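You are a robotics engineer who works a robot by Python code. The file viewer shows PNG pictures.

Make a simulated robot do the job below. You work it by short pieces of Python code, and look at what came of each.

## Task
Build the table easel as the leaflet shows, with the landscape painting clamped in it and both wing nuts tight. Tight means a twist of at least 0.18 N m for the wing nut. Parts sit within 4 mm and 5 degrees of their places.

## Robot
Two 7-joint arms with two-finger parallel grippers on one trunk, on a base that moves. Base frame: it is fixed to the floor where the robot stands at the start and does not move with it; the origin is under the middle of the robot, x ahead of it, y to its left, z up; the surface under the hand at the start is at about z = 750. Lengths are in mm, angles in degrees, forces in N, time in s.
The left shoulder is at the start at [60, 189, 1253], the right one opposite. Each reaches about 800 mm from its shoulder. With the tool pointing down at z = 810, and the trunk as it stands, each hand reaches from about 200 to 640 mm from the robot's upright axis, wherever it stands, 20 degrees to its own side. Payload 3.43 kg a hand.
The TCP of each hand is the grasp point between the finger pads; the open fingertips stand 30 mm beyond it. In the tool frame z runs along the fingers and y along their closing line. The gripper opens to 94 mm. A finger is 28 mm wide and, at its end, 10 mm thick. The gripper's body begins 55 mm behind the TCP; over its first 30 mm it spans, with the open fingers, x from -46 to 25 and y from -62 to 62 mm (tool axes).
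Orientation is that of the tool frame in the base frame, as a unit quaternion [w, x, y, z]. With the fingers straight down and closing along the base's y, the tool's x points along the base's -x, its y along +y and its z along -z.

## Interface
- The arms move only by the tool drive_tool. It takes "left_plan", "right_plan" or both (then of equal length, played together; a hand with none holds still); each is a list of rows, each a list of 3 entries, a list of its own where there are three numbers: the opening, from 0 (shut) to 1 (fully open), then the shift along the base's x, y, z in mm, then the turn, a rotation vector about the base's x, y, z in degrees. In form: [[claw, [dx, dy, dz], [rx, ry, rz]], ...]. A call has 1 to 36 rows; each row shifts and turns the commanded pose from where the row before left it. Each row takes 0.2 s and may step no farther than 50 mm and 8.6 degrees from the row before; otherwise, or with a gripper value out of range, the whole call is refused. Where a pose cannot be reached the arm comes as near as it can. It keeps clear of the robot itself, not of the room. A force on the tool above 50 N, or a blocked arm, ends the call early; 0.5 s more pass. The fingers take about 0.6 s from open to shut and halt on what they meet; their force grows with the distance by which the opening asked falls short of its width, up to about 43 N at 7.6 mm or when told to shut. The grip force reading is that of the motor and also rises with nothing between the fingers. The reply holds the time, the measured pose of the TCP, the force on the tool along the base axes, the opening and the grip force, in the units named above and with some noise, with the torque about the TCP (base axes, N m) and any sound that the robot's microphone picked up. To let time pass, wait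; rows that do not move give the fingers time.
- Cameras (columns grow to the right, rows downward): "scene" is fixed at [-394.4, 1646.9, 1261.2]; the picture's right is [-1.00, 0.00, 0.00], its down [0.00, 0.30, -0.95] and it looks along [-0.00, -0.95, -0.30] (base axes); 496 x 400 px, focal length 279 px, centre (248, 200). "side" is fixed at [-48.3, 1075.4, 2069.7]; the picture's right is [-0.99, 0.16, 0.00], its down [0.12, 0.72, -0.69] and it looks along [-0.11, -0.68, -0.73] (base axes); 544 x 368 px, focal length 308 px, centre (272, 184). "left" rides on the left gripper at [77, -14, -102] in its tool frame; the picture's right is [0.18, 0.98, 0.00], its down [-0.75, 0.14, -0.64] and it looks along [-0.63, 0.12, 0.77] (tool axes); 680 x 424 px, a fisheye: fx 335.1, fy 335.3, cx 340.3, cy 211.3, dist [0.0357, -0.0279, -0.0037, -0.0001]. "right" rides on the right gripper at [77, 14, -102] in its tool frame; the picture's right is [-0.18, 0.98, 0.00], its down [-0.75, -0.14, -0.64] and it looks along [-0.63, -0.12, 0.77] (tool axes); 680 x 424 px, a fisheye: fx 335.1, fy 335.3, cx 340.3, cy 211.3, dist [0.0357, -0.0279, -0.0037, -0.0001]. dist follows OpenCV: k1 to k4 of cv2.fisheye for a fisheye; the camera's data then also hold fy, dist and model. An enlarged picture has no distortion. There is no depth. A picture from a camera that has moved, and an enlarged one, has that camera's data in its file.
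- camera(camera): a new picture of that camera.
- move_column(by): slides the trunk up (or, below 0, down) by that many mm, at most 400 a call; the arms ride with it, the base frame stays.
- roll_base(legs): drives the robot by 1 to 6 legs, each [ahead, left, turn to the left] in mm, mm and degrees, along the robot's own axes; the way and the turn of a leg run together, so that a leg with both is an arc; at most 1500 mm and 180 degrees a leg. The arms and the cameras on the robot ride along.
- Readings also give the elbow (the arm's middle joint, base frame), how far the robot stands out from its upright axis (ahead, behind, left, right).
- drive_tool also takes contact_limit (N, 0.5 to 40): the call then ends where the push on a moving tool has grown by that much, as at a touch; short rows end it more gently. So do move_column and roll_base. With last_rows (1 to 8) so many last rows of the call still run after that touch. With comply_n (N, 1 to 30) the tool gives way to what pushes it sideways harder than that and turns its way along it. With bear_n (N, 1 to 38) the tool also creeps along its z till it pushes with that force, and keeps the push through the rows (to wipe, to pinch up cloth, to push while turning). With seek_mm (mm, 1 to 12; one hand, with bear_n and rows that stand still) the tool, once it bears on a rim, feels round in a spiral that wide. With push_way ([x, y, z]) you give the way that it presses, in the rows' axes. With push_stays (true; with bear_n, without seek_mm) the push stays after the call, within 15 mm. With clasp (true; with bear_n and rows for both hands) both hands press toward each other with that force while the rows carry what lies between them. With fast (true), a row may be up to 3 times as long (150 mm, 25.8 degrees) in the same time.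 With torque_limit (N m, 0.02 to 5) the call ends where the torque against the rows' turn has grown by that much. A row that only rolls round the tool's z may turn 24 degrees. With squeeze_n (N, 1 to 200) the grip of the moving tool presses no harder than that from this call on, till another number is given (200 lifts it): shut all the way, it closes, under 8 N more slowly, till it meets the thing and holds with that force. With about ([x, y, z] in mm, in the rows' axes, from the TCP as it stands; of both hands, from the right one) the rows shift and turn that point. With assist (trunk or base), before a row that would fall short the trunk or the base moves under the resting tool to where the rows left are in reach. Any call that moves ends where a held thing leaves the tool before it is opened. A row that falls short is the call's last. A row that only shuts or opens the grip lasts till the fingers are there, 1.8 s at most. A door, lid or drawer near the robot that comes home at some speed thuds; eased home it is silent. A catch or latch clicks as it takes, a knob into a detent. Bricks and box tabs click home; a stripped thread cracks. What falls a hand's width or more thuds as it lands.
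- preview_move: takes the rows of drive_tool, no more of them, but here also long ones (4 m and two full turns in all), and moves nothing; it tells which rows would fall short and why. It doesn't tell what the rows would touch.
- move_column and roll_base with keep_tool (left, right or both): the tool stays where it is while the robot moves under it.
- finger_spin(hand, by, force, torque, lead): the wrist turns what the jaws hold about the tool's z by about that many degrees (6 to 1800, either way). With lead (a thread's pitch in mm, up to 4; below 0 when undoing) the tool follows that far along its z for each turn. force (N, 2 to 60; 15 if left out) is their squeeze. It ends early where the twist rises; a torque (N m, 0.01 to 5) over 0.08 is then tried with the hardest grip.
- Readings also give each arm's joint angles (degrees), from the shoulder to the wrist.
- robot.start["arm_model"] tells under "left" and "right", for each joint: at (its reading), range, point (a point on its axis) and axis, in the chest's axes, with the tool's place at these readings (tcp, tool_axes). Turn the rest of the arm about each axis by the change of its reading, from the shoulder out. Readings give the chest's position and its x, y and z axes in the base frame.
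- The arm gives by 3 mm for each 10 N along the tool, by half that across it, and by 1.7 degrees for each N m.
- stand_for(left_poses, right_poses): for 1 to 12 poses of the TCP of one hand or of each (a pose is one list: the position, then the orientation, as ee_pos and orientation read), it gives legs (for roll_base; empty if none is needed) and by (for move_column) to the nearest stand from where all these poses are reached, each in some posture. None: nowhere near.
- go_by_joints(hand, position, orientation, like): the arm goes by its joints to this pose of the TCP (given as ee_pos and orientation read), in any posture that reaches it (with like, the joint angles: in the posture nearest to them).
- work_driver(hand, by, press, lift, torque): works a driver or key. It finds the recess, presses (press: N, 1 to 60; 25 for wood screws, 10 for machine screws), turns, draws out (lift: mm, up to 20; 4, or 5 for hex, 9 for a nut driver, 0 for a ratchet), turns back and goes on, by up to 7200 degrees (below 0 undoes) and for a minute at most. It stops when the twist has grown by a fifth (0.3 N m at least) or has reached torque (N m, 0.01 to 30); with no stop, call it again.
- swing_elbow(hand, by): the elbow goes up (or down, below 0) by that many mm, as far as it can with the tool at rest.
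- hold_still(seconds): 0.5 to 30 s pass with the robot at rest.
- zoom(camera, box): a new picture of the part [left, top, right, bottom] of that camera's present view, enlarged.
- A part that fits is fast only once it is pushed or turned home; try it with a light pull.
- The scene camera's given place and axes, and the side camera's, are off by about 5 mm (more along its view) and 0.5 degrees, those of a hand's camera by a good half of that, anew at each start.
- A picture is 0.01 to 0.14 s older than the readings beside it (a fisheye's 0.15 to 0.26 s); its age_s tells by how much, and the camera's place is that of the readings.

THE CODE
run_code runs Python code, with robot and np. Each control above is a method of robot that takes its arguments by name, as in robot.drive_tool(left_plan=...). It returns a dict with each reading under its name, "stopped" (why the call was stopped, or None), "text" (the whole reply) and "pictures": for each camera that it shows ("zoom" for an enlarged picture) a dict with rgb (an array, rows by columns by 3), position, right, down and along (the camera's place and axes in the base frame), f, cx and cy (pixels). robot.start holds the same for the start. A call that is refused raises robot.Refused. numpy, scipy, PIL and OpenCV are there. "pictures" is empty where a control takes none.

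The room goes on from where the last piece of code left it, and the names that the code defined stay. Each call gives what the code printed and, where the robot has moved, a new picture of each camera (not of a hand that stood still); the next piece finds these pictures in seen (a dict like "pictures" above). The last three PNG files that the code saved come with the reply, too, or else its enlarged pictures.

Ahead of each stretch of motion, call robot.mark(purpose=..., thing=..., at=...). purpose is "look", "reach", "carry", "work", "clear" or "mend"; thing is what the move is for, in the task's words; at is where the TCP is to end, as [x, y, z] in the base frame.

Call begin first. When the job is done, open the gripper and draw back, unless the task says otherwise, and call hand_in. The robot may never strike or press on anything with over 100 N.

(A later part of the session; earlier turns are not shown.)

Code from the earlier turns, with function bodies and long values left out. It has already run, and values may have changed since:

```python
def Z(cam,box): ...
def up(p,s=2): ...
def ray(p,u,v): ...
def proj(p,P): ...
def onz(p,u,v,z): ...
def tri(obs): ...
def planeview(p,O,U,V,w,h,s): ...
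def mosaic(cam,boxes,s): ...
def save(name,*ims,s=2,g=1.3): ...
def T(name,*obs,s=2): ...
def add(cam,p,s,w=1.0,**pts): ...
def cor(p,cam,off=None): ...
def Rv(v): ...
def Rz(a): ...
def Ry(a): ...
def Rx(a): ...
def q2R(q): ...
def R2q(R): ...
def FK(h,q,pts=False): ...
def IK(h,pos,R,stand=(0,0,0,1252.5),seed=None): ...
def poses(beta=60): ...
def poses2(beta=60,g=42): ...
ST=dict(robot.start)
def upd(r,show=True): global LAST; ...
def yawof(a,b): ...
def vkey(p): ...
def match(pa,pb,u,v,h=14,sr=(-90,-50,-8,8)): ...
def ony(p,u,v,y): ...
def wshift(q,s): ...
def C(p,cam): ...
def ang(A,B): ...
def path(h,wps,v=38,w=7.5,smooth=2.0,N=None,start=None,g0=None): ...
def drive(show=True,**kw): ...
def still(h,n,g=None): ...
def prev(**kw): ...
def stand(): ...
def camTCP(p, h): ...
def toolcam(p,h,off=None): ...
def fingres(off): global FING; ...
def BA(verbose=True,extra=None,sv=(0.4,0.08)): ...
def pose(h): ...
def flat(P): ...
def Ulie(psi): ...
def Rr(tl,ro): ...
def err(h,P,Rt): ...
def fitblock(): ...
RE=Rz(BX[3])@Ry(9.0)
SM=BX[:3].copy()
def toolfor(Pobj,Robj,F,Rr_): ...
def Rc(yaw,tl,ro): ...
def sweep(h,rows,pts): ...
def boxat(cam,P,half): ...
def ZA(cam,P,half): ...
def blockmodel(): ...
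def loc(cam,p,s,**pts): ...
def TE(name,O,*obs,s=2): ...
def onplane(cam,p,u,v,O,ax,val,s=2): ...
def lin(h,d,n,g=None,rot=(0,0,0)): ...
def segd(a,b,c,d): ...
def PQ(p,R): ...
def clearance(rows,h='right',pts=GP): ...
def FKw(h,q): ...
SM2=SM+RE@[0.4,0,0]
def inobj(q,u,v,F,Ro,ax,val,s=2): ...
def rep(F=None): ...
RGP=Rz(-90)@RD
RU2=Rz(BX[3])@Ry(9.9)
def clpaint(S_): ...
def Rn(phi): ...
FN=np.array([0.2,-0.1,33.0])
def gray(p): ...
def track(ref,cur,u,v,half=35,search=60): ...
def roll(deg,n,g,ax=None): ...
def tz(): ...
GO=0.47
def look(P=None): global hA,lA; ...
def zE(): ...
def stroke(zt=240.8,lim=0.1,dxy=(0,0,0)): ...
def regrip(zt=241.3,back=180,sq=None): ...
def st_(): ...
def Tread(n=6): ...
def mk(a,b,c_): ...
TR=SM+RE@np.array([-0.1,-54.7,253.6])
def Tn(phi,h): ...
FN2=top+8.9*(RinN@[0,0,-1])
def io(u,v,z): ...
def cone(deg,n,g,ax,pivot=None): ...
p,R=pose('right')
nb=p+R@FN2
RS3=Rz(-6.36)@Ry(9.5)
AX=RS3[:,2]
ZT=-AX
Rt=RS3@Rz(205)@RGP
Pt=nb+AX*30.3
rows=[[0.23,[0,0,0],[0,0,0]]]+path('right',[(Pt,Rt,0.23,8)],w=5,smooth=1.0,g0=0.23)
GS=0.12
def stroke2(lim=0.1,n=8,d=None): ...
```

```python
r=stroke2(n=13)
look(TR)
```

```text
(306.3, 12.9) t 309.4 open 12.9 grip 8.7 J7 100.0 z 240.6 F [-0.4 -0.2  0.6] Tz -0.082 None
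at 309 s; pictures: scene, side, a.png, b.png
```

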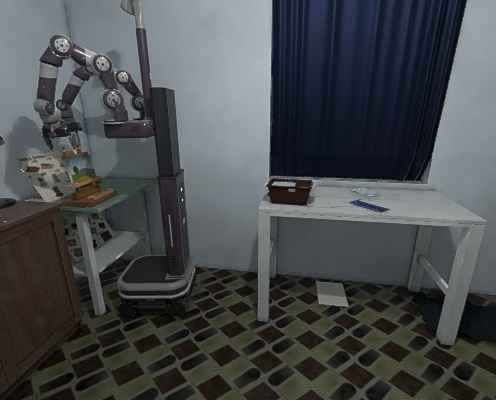

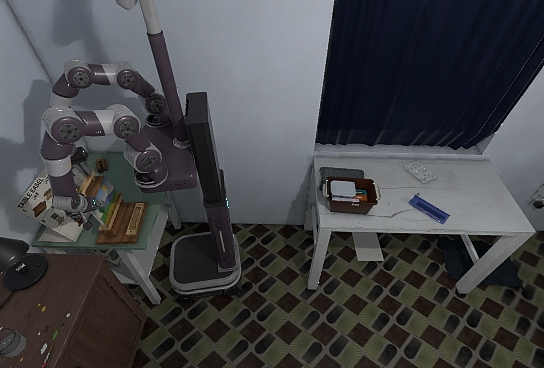

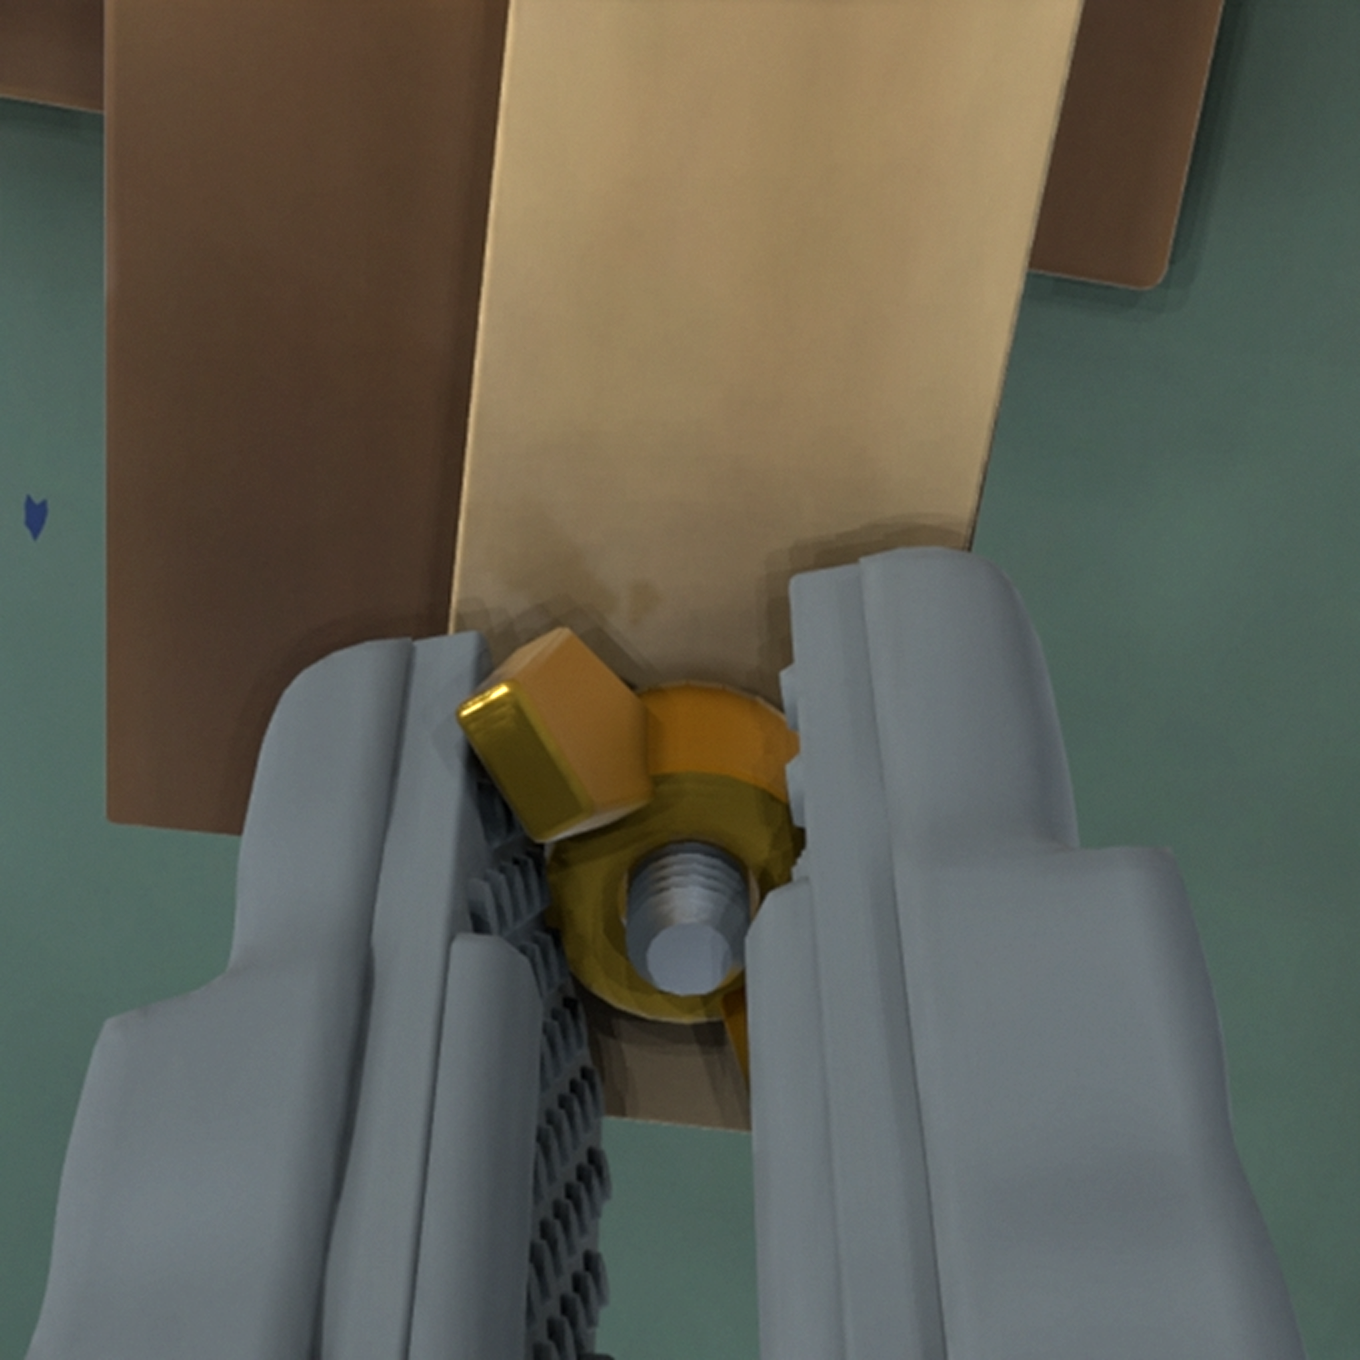

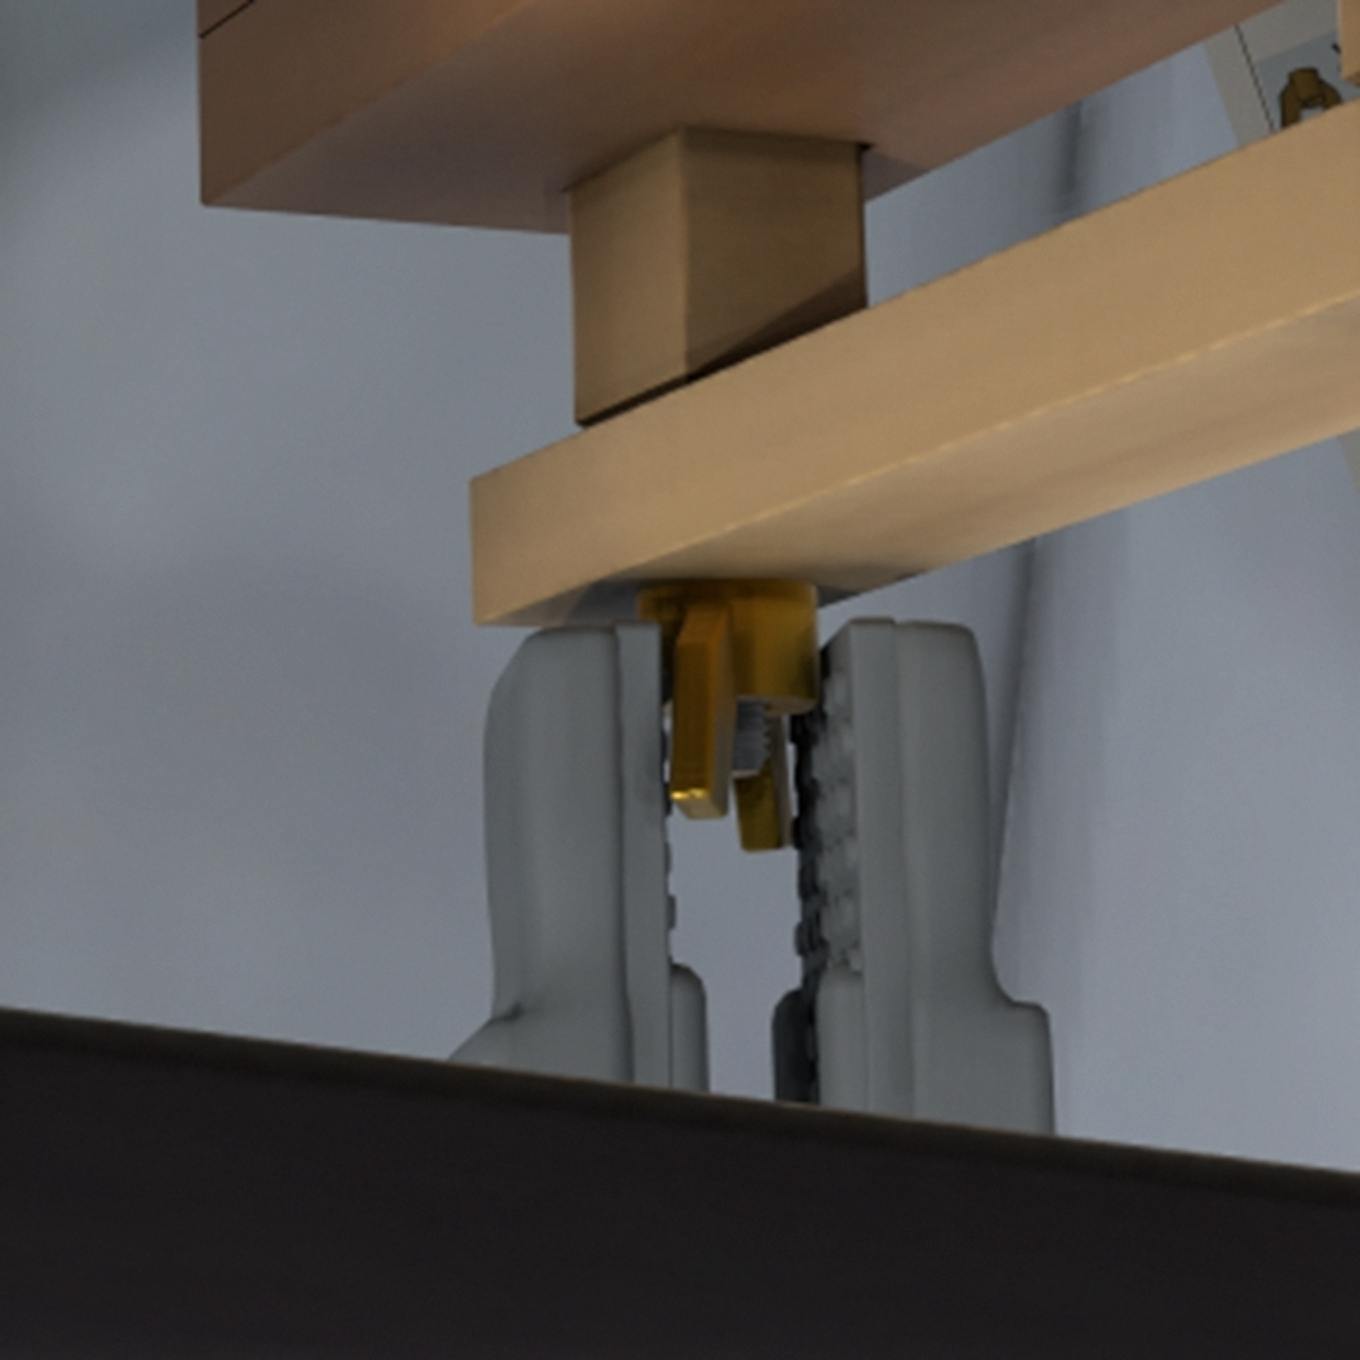

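```python
r=drive(False,right_plan=[[GO,[0,0,0],[0,0,0]]]+roll(-180,8,GO,ZT)+[[0.09,[0,0,0],[0,0,0]]]); st_()
b=float(np.array(ST['right_torque'])@ZT)
lim=0.30+max(b,0.0)
r=drive(False,right_plan=roll(36,6,0.09,ZT)+roll(116,29,0.09,ZT),torque_limit=lim); print(lim); st_(); print(r['text'][-200:])
look(TR)
```

```text
t 312.3 open 12.6 grip 20.5 J7 -80.1 z 240.6 F [-0.1 -0.4  0.4] Tz -0.064 None
0.3
t 319.1 open 12.5 grip 20.5 J7 37.4 z 241.2 F [-0.4  0.7  0.1] Tz 0.044 stopped in row 28 (right hand): the torque grew by the amount asked; the commanded pose is now the measured one
15.5]
chest axes: [[1.0, -0.0002, -0.0014], [0.0002, 1.0, -0.001], [0.0014, 0.001, 1.0]]
stopped in row 28 (right hand): the torque grew by the amount asked; the commanded pose is now the measured one
at 319 s; pictures: scene, right, side, a.png, b.png
```

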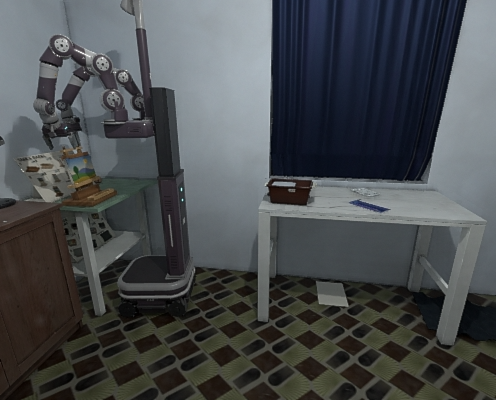

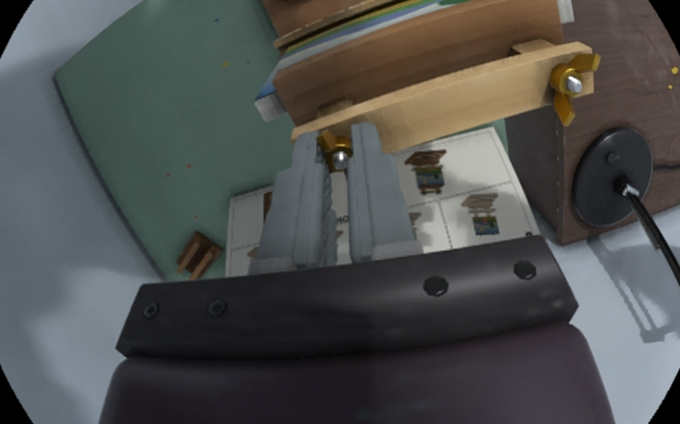

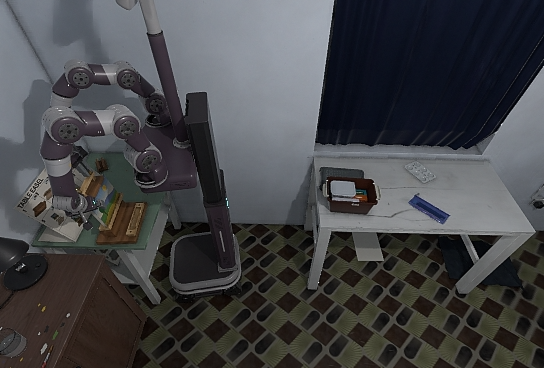

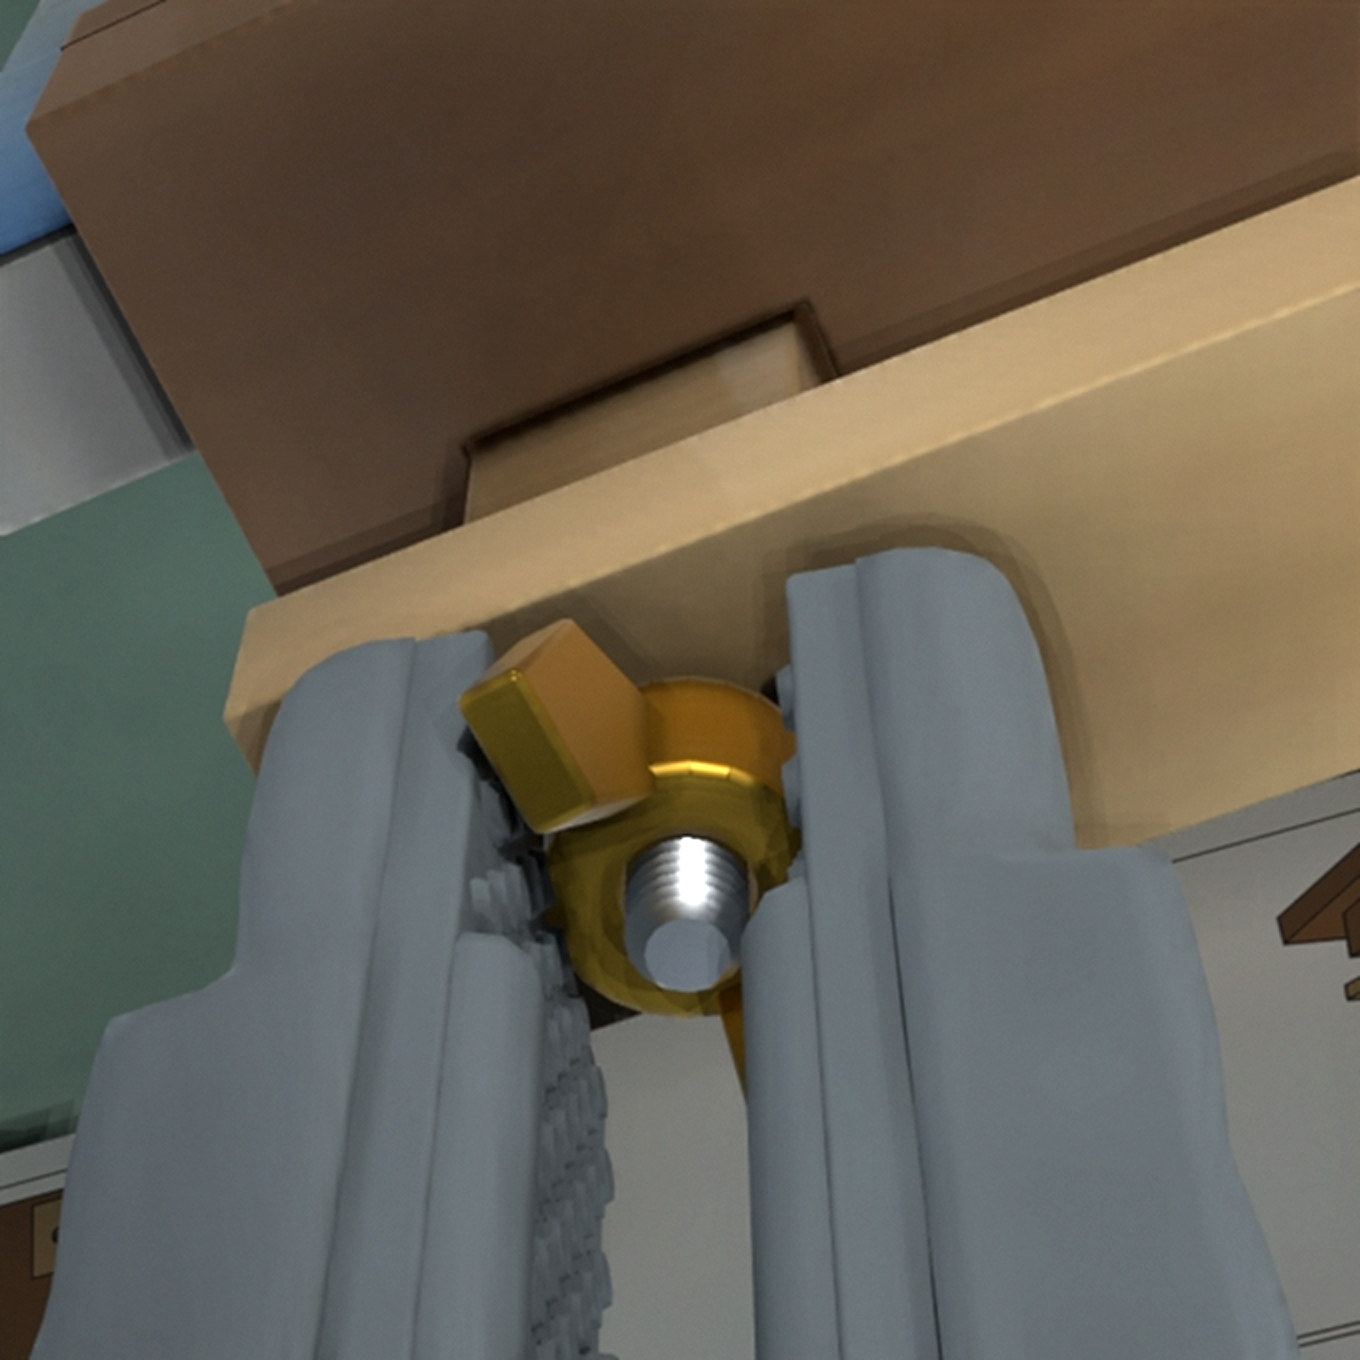

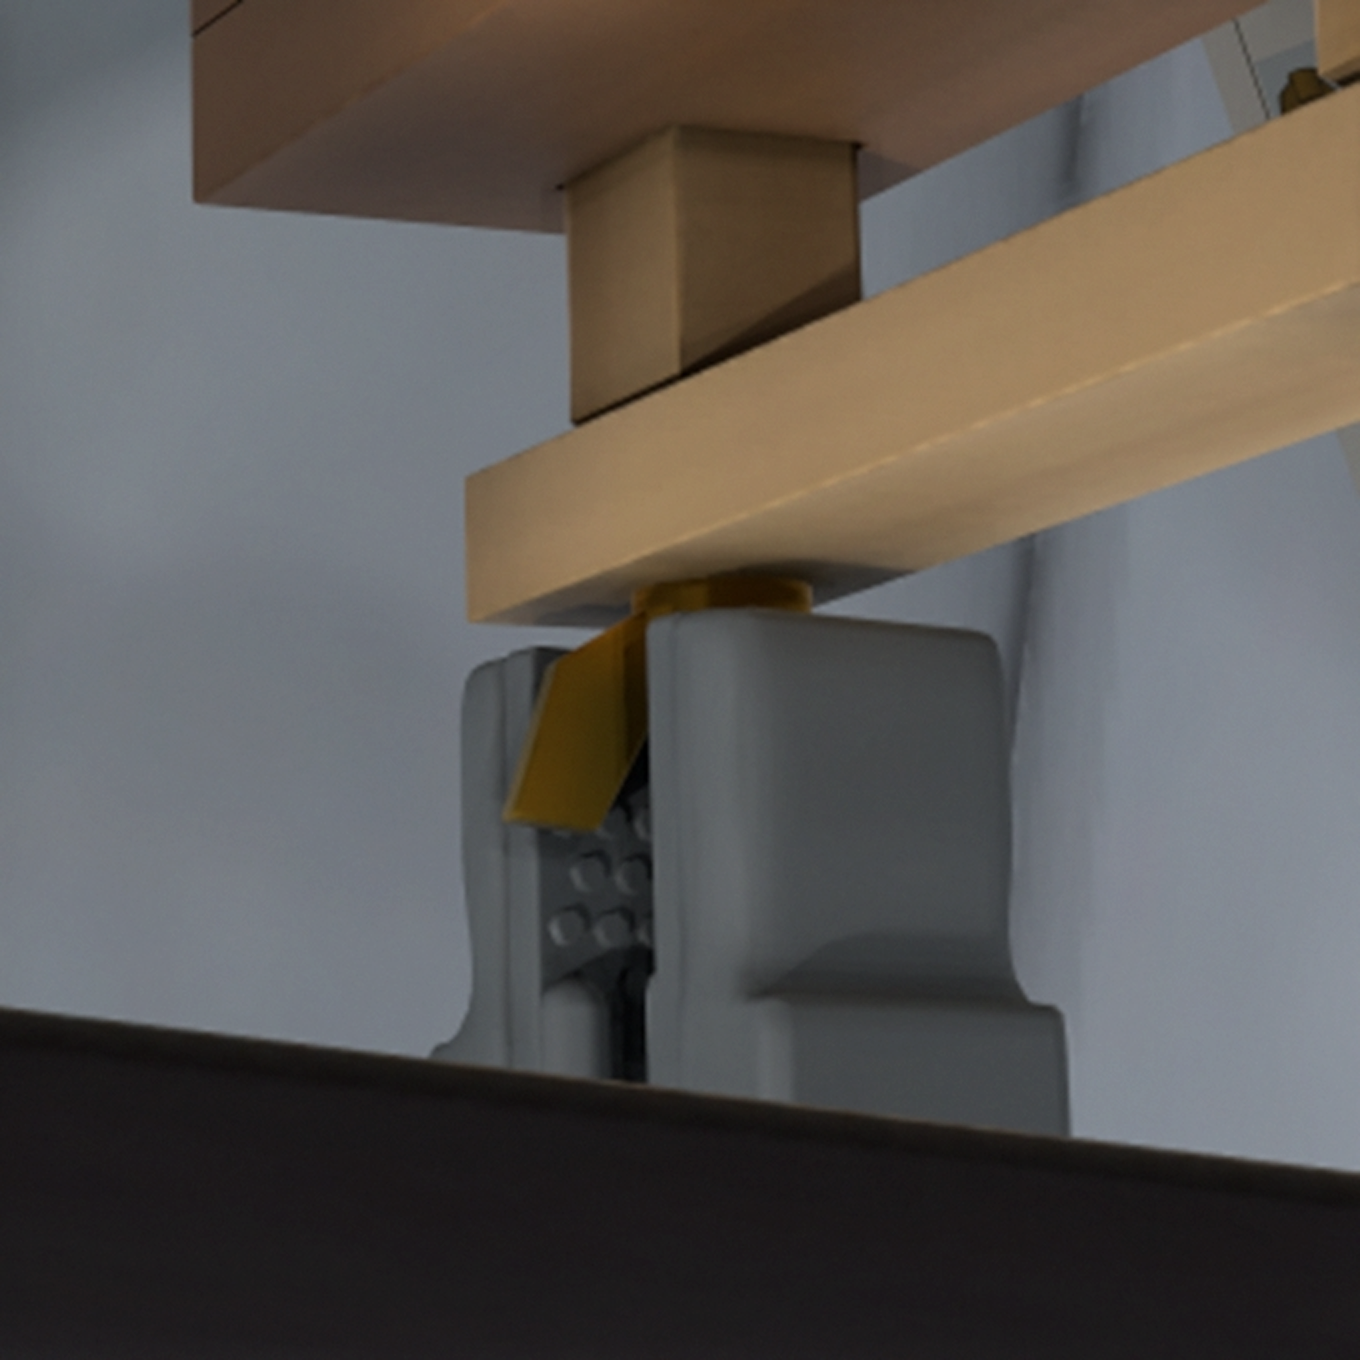

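```python
l6=ZA('left',SM2+RU2@np.array([0,0,235]),80); h6=Z('right',[250,0,620,250]); save('a.png',h6); save('b.png',l6); rep(FN)
```

```text
obj [  3.9 -56.1 240.4] F [-0.4  0.7  0.1] T(Ncm) [ 3.7  0.3 -4.5]
at 319 s; pictures: a.png, b.png
```

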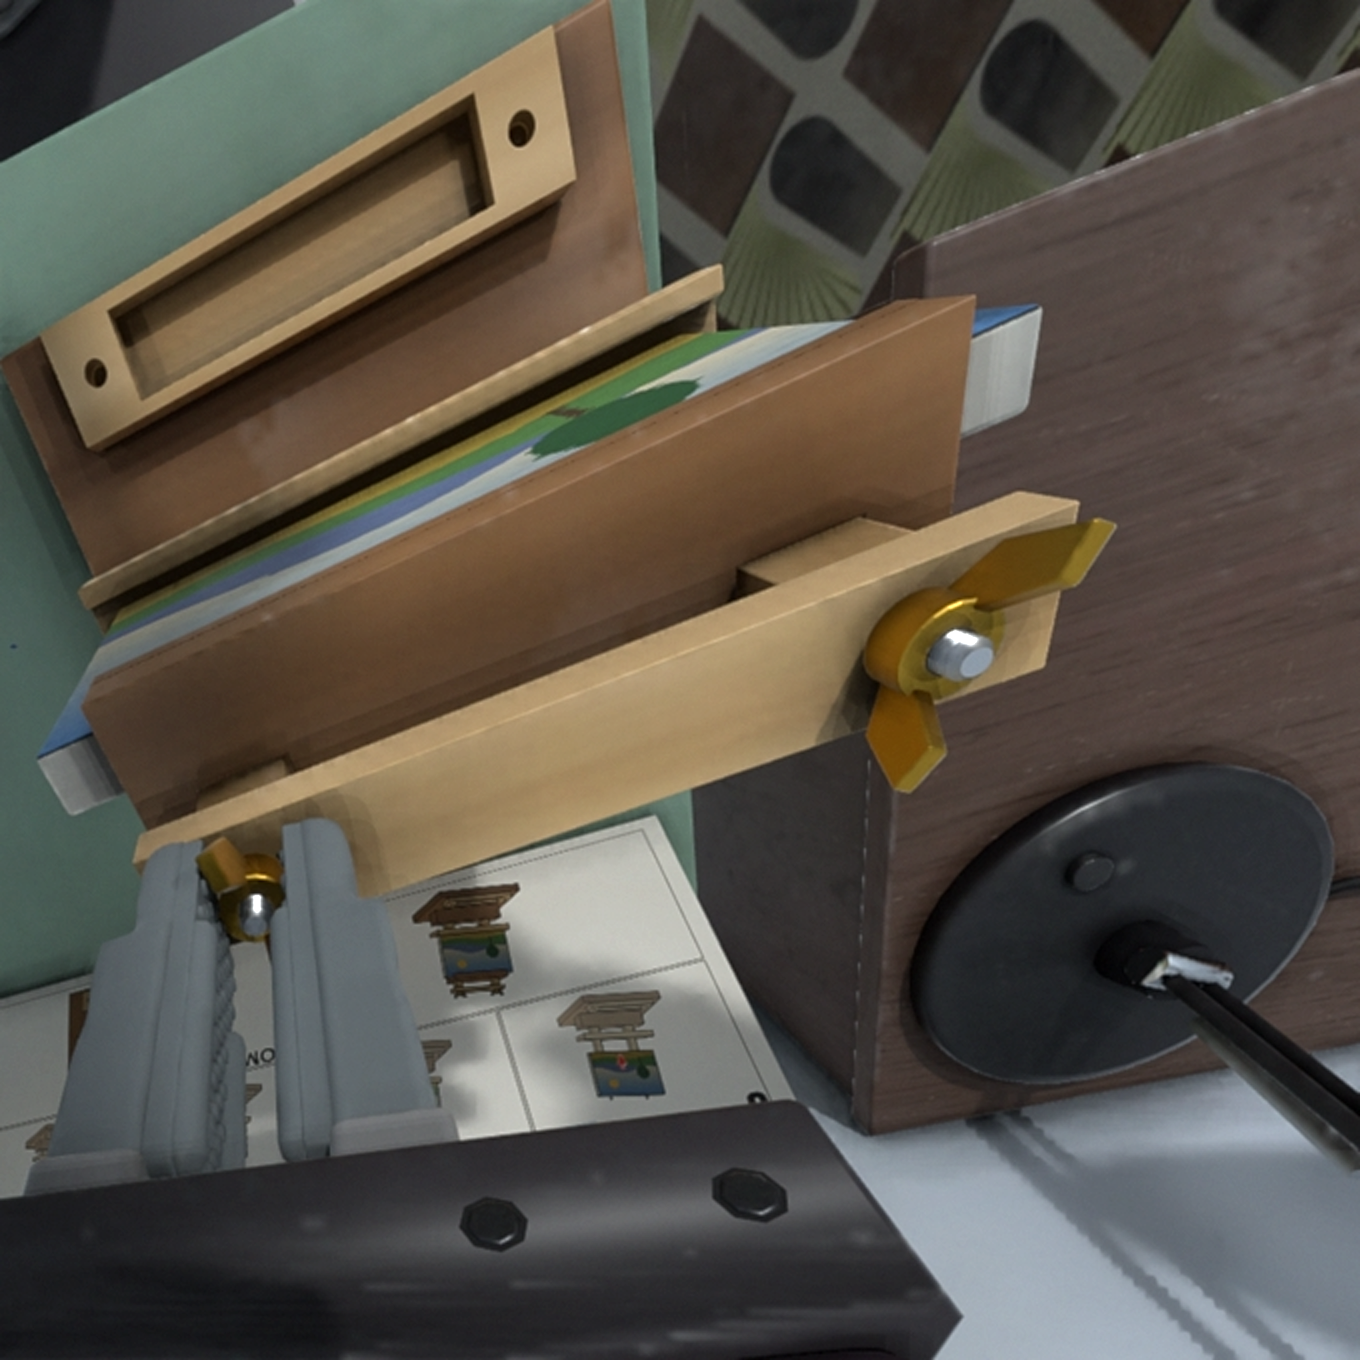

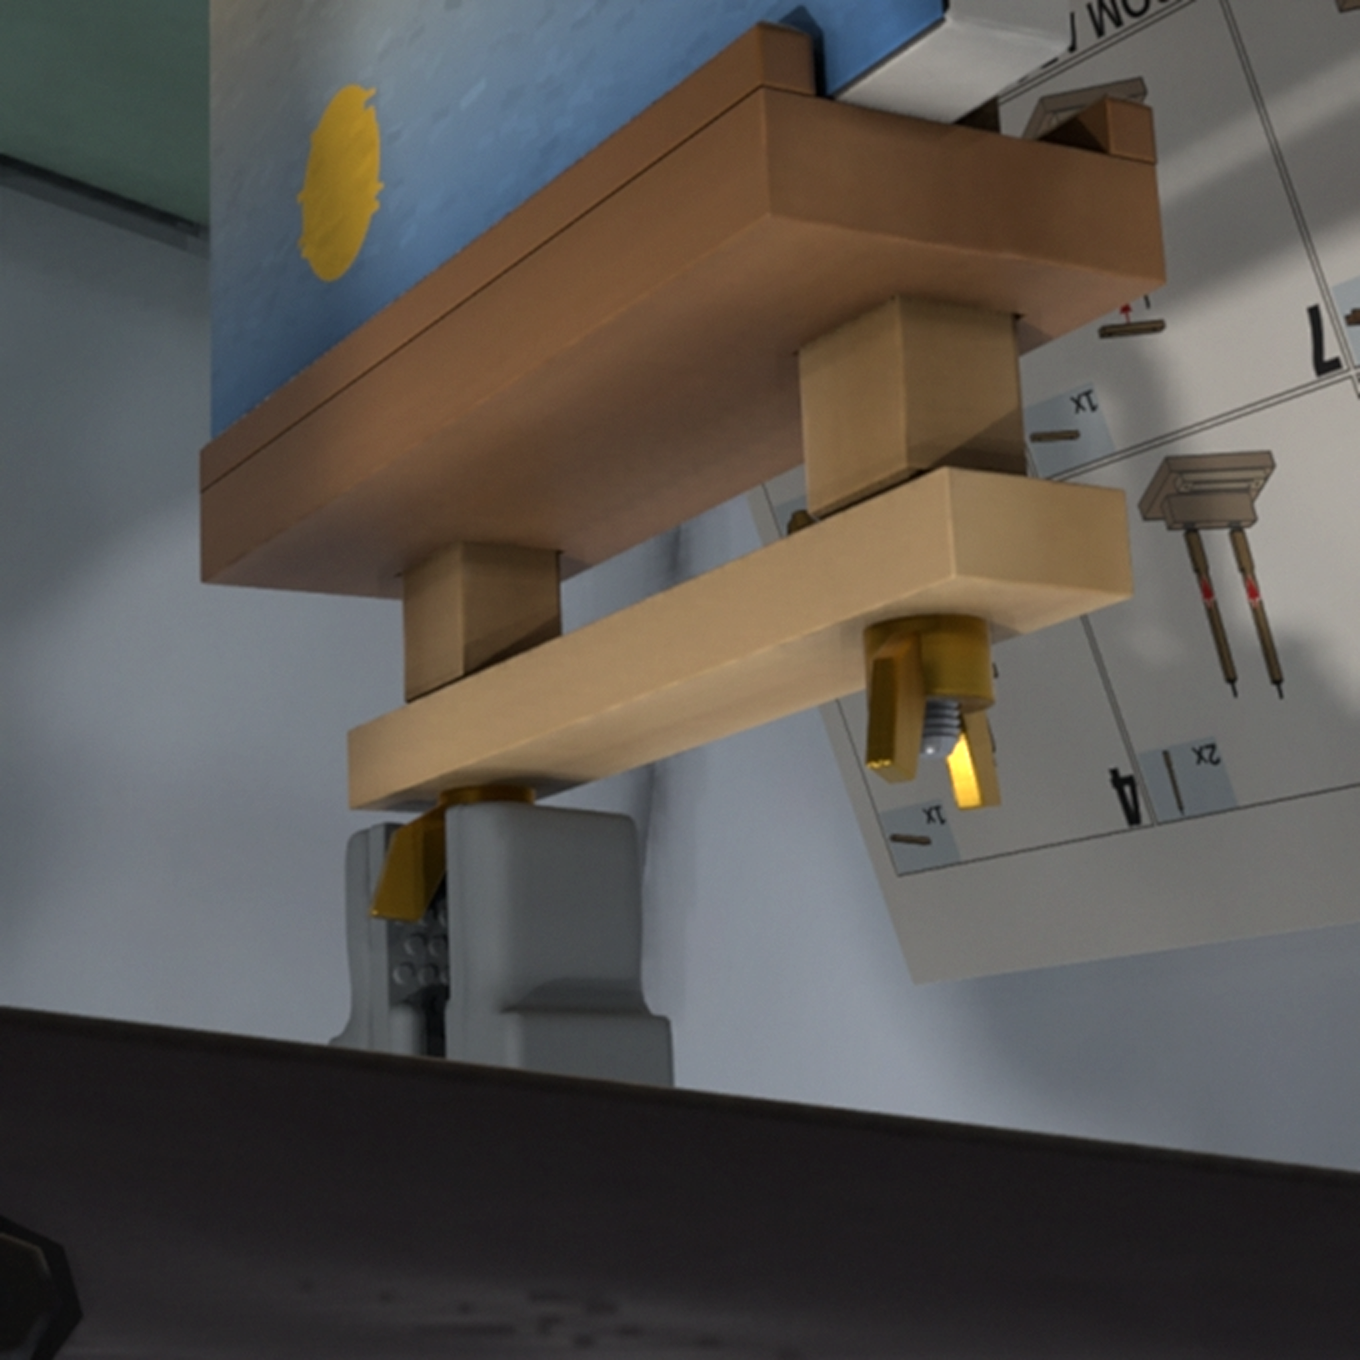

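```python
TE('L stud tip',SM,('left',l6,935,751),('right',h6,977,663))
TE('top bar FL top',SM,('left',l6,953,577),('right',h6,1079,501))
TE('top bar BL top',SM,('left',l6,1132,596),('right',h6,1044,665))
TE('top bar FR top',SM,('left',l6,350,808),('right',h6,133,863))
TE('clamp FL top',SM,('left',l6,771,213),('right',h6,975,296))
TE('clamp FR top',SM,('left',l6,201,581),('right',h6,82,703))
TE('painting TL front',SM,('left',l6,947,12),('right',h6,1041,307))
for n,(u,v,z) in dict(pTR=(38,757,192),pTL=(1041,307,192),pTRb=(75,813,192),pTLb=(1028,410,192)).items(): print(n,onplane('right',h6,u,v,SM,2,z).round(1))
c=C(h6,'right')
for n,(u,v) in dict(tr1=(94,373),tr2=(521,128)).items(): print(n,np.round(onz(c,u/2,v/2,789),1))
print('R nut',onplane('left',l6,489,794,SM,1,-55.5).round(1))
```

```text
L stud tip [  3.6  53.9 253.5] [0.2 0.2]
top bar FL top [ -7.   73.6 239.6] [0.3 0.3]
top bar BL top [ 16.3  73.3 239.3] [0.4 0.4]
top bar FR top [-10.3 -74.5 240.2] [0.1 0.1]
clamp FL top [-30.1  78.6 205.8] [0.1 0.1]
clamp FR top [-31.9 -78.9 206.8] [0.1 0.1]
painting TL front [-21.3  98.2 190.9] [0.1 0.1]
pTR [-22.6 -98.9 192. ]
pTL [-21.5  97.5 192. ]
pTRb [ -7.7 -98.1 192. ]
pTLb [ -6.6  97.7 192. ]
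tr1 [467.4 -62.7 789. ]
tr2 [487.7 109.4 789. ]
R nut [  3.1 -55.5 240.5]
at 319 s; pictures: none, as the robot has not moved
```

```python
p,R=pose('right')
Pe=p+RS3@np.array([-80,-70,75])
rows=path('right',[(p+AX*15,None,0.45,15),(p+AX*50,None,0.6,28),(Pe,None,1.0,35)],smooth=2.0,g0=0.45)
t=robot.preview_move(right_plan=rows)['text']; print(len(rows),t,Pe); assert 'every row' in t
robot.mark(purpose='clear',thing='wing nut',at=[float(a) for a in Pe])
r=drive(right_plan=[[0.45,[0,0,0],[0,0,0]]]+rows)
l7=ZA('left',SM+RE@np.array([0,0,140]),170); h7=Z('right',[200,0,600,260]); s7=ZA('side',SM+RE@np.array([0,0,80]),260)
save('a.png',h7); save('b.png',l7); save('c.png',s7)
```

```text
8 every row is in reach [ 542.6 -109.7 1181.2]
time: 321.6
left_ee_pos: [536.2, 208.7, 1111.5]
left_orientation: [0.218, 0.591, 0.758, -0.171]
left_contact_force: [-0.4, -0.3, -0.2]
left_torque: [-0.04, 0.01, 0.03]
left_opening: 93.8
left_grasp_force: 0.1
left_joint angles: [33.4, 8.9, 46.0, 108.9, 51.0, 40.3, -155.8]
right_ee_pos: [542.0, -109.6, 1182.3]
right_orientation: [-0.081, 0.161, 0.984, -0.006]
right_contact_force: [0.6, -0.4, 0.9]
right_torque: [-0.01, 0.0, -0.02]
right_opening: 91.5
right_grasp_force: 0.1
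right_joint angles: [-19.3, 3.2, 32.8, 107.4, 5.4, 45.1, 33.7]
right joints allow a turn about the tool's z of: [130.0, -200.0]
robot x, y, heading: [211.4, -29.7, -0.1]
chest position: [213.0, -28.8, 1315.4]
at 322 s; pictures: scene, right, side, a.png, b.png, c.png
```

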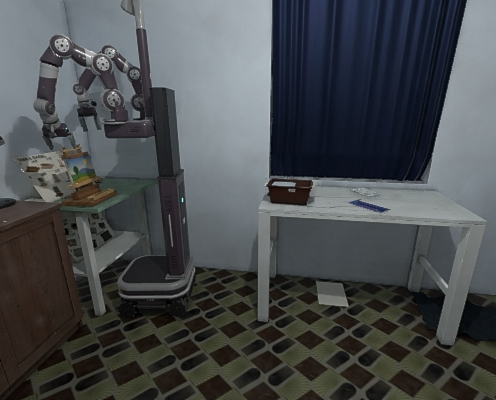

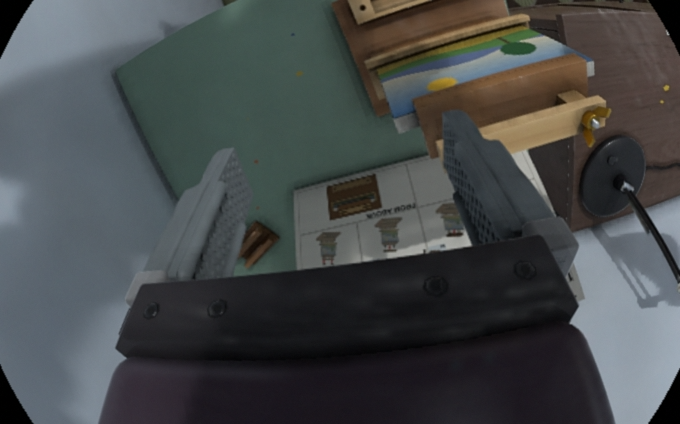

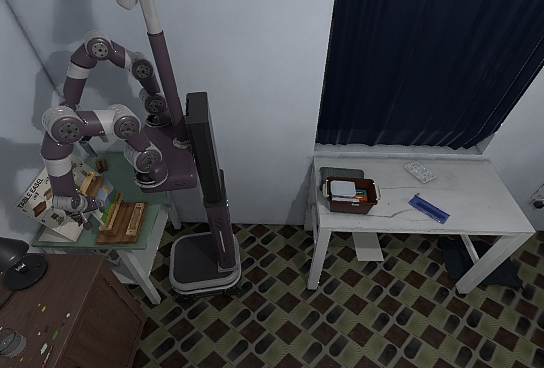

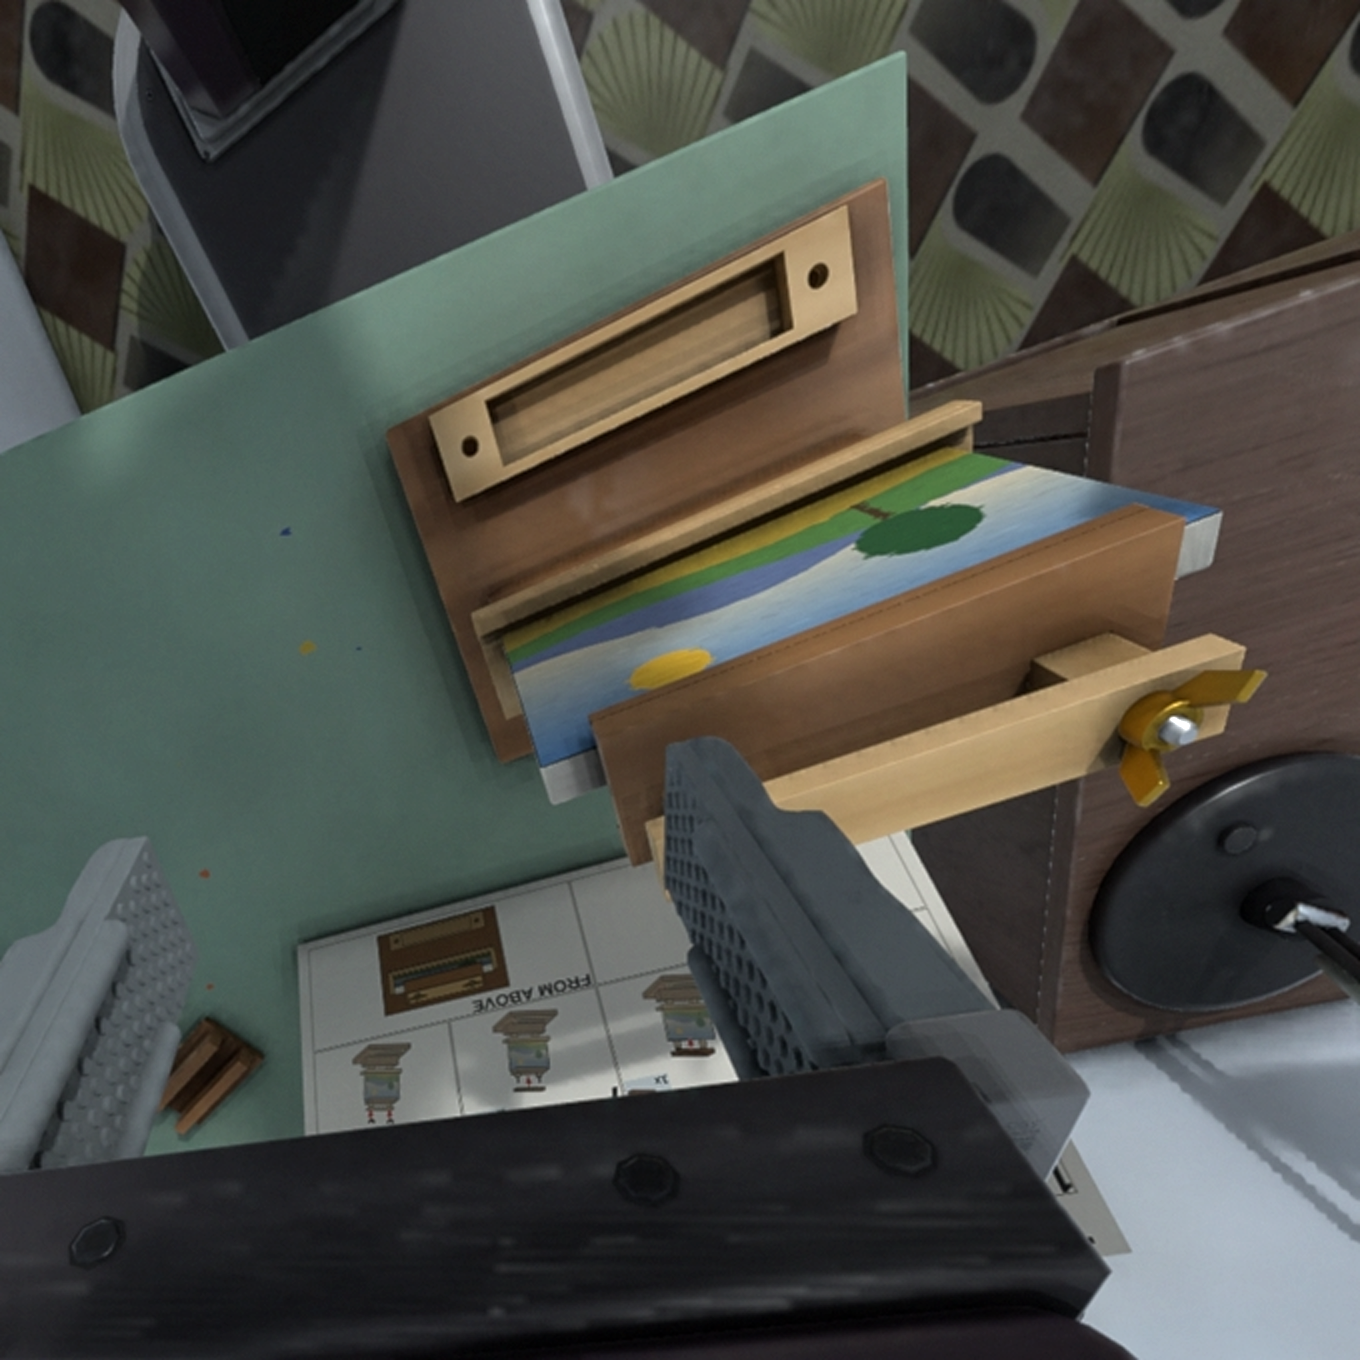

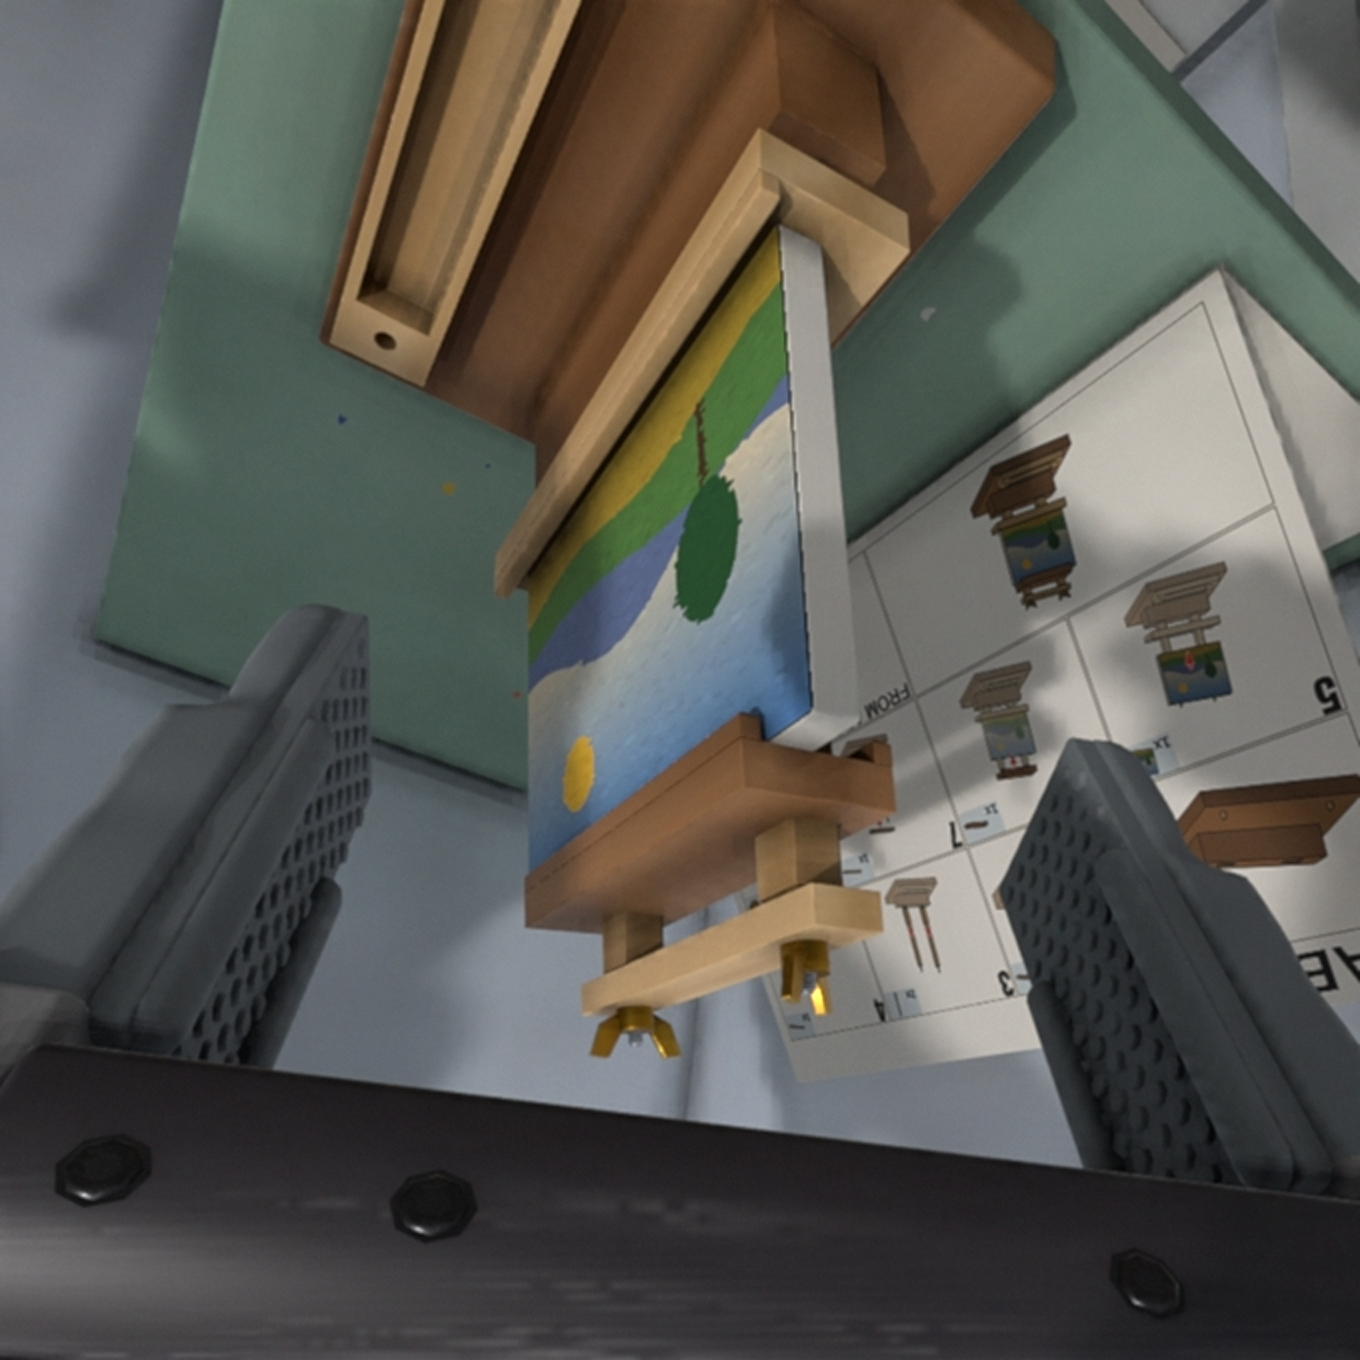

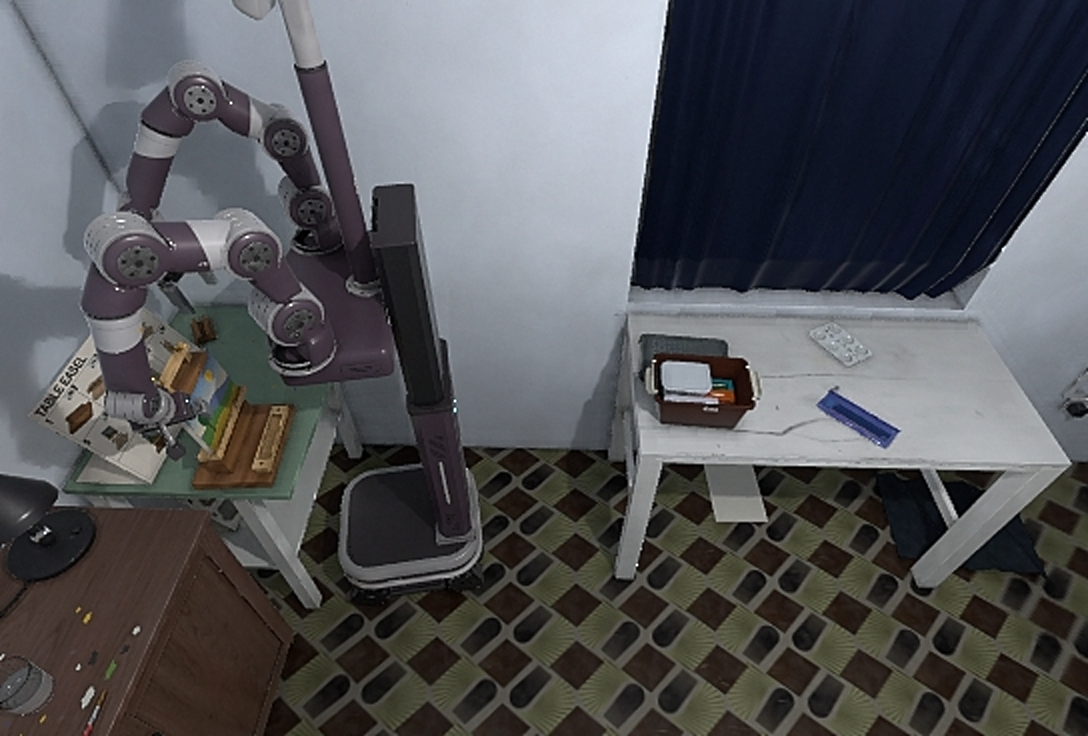

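```python
l8=ZA('left',SM+RE@np.array([-10,90,40]),55); l9=ZA('left',SM+RE@np.array([0,0,225]),85)
save('a.png',l8); save('b.png',l9)
```

```text
at 322 s; pictures: a.png, b.png
```

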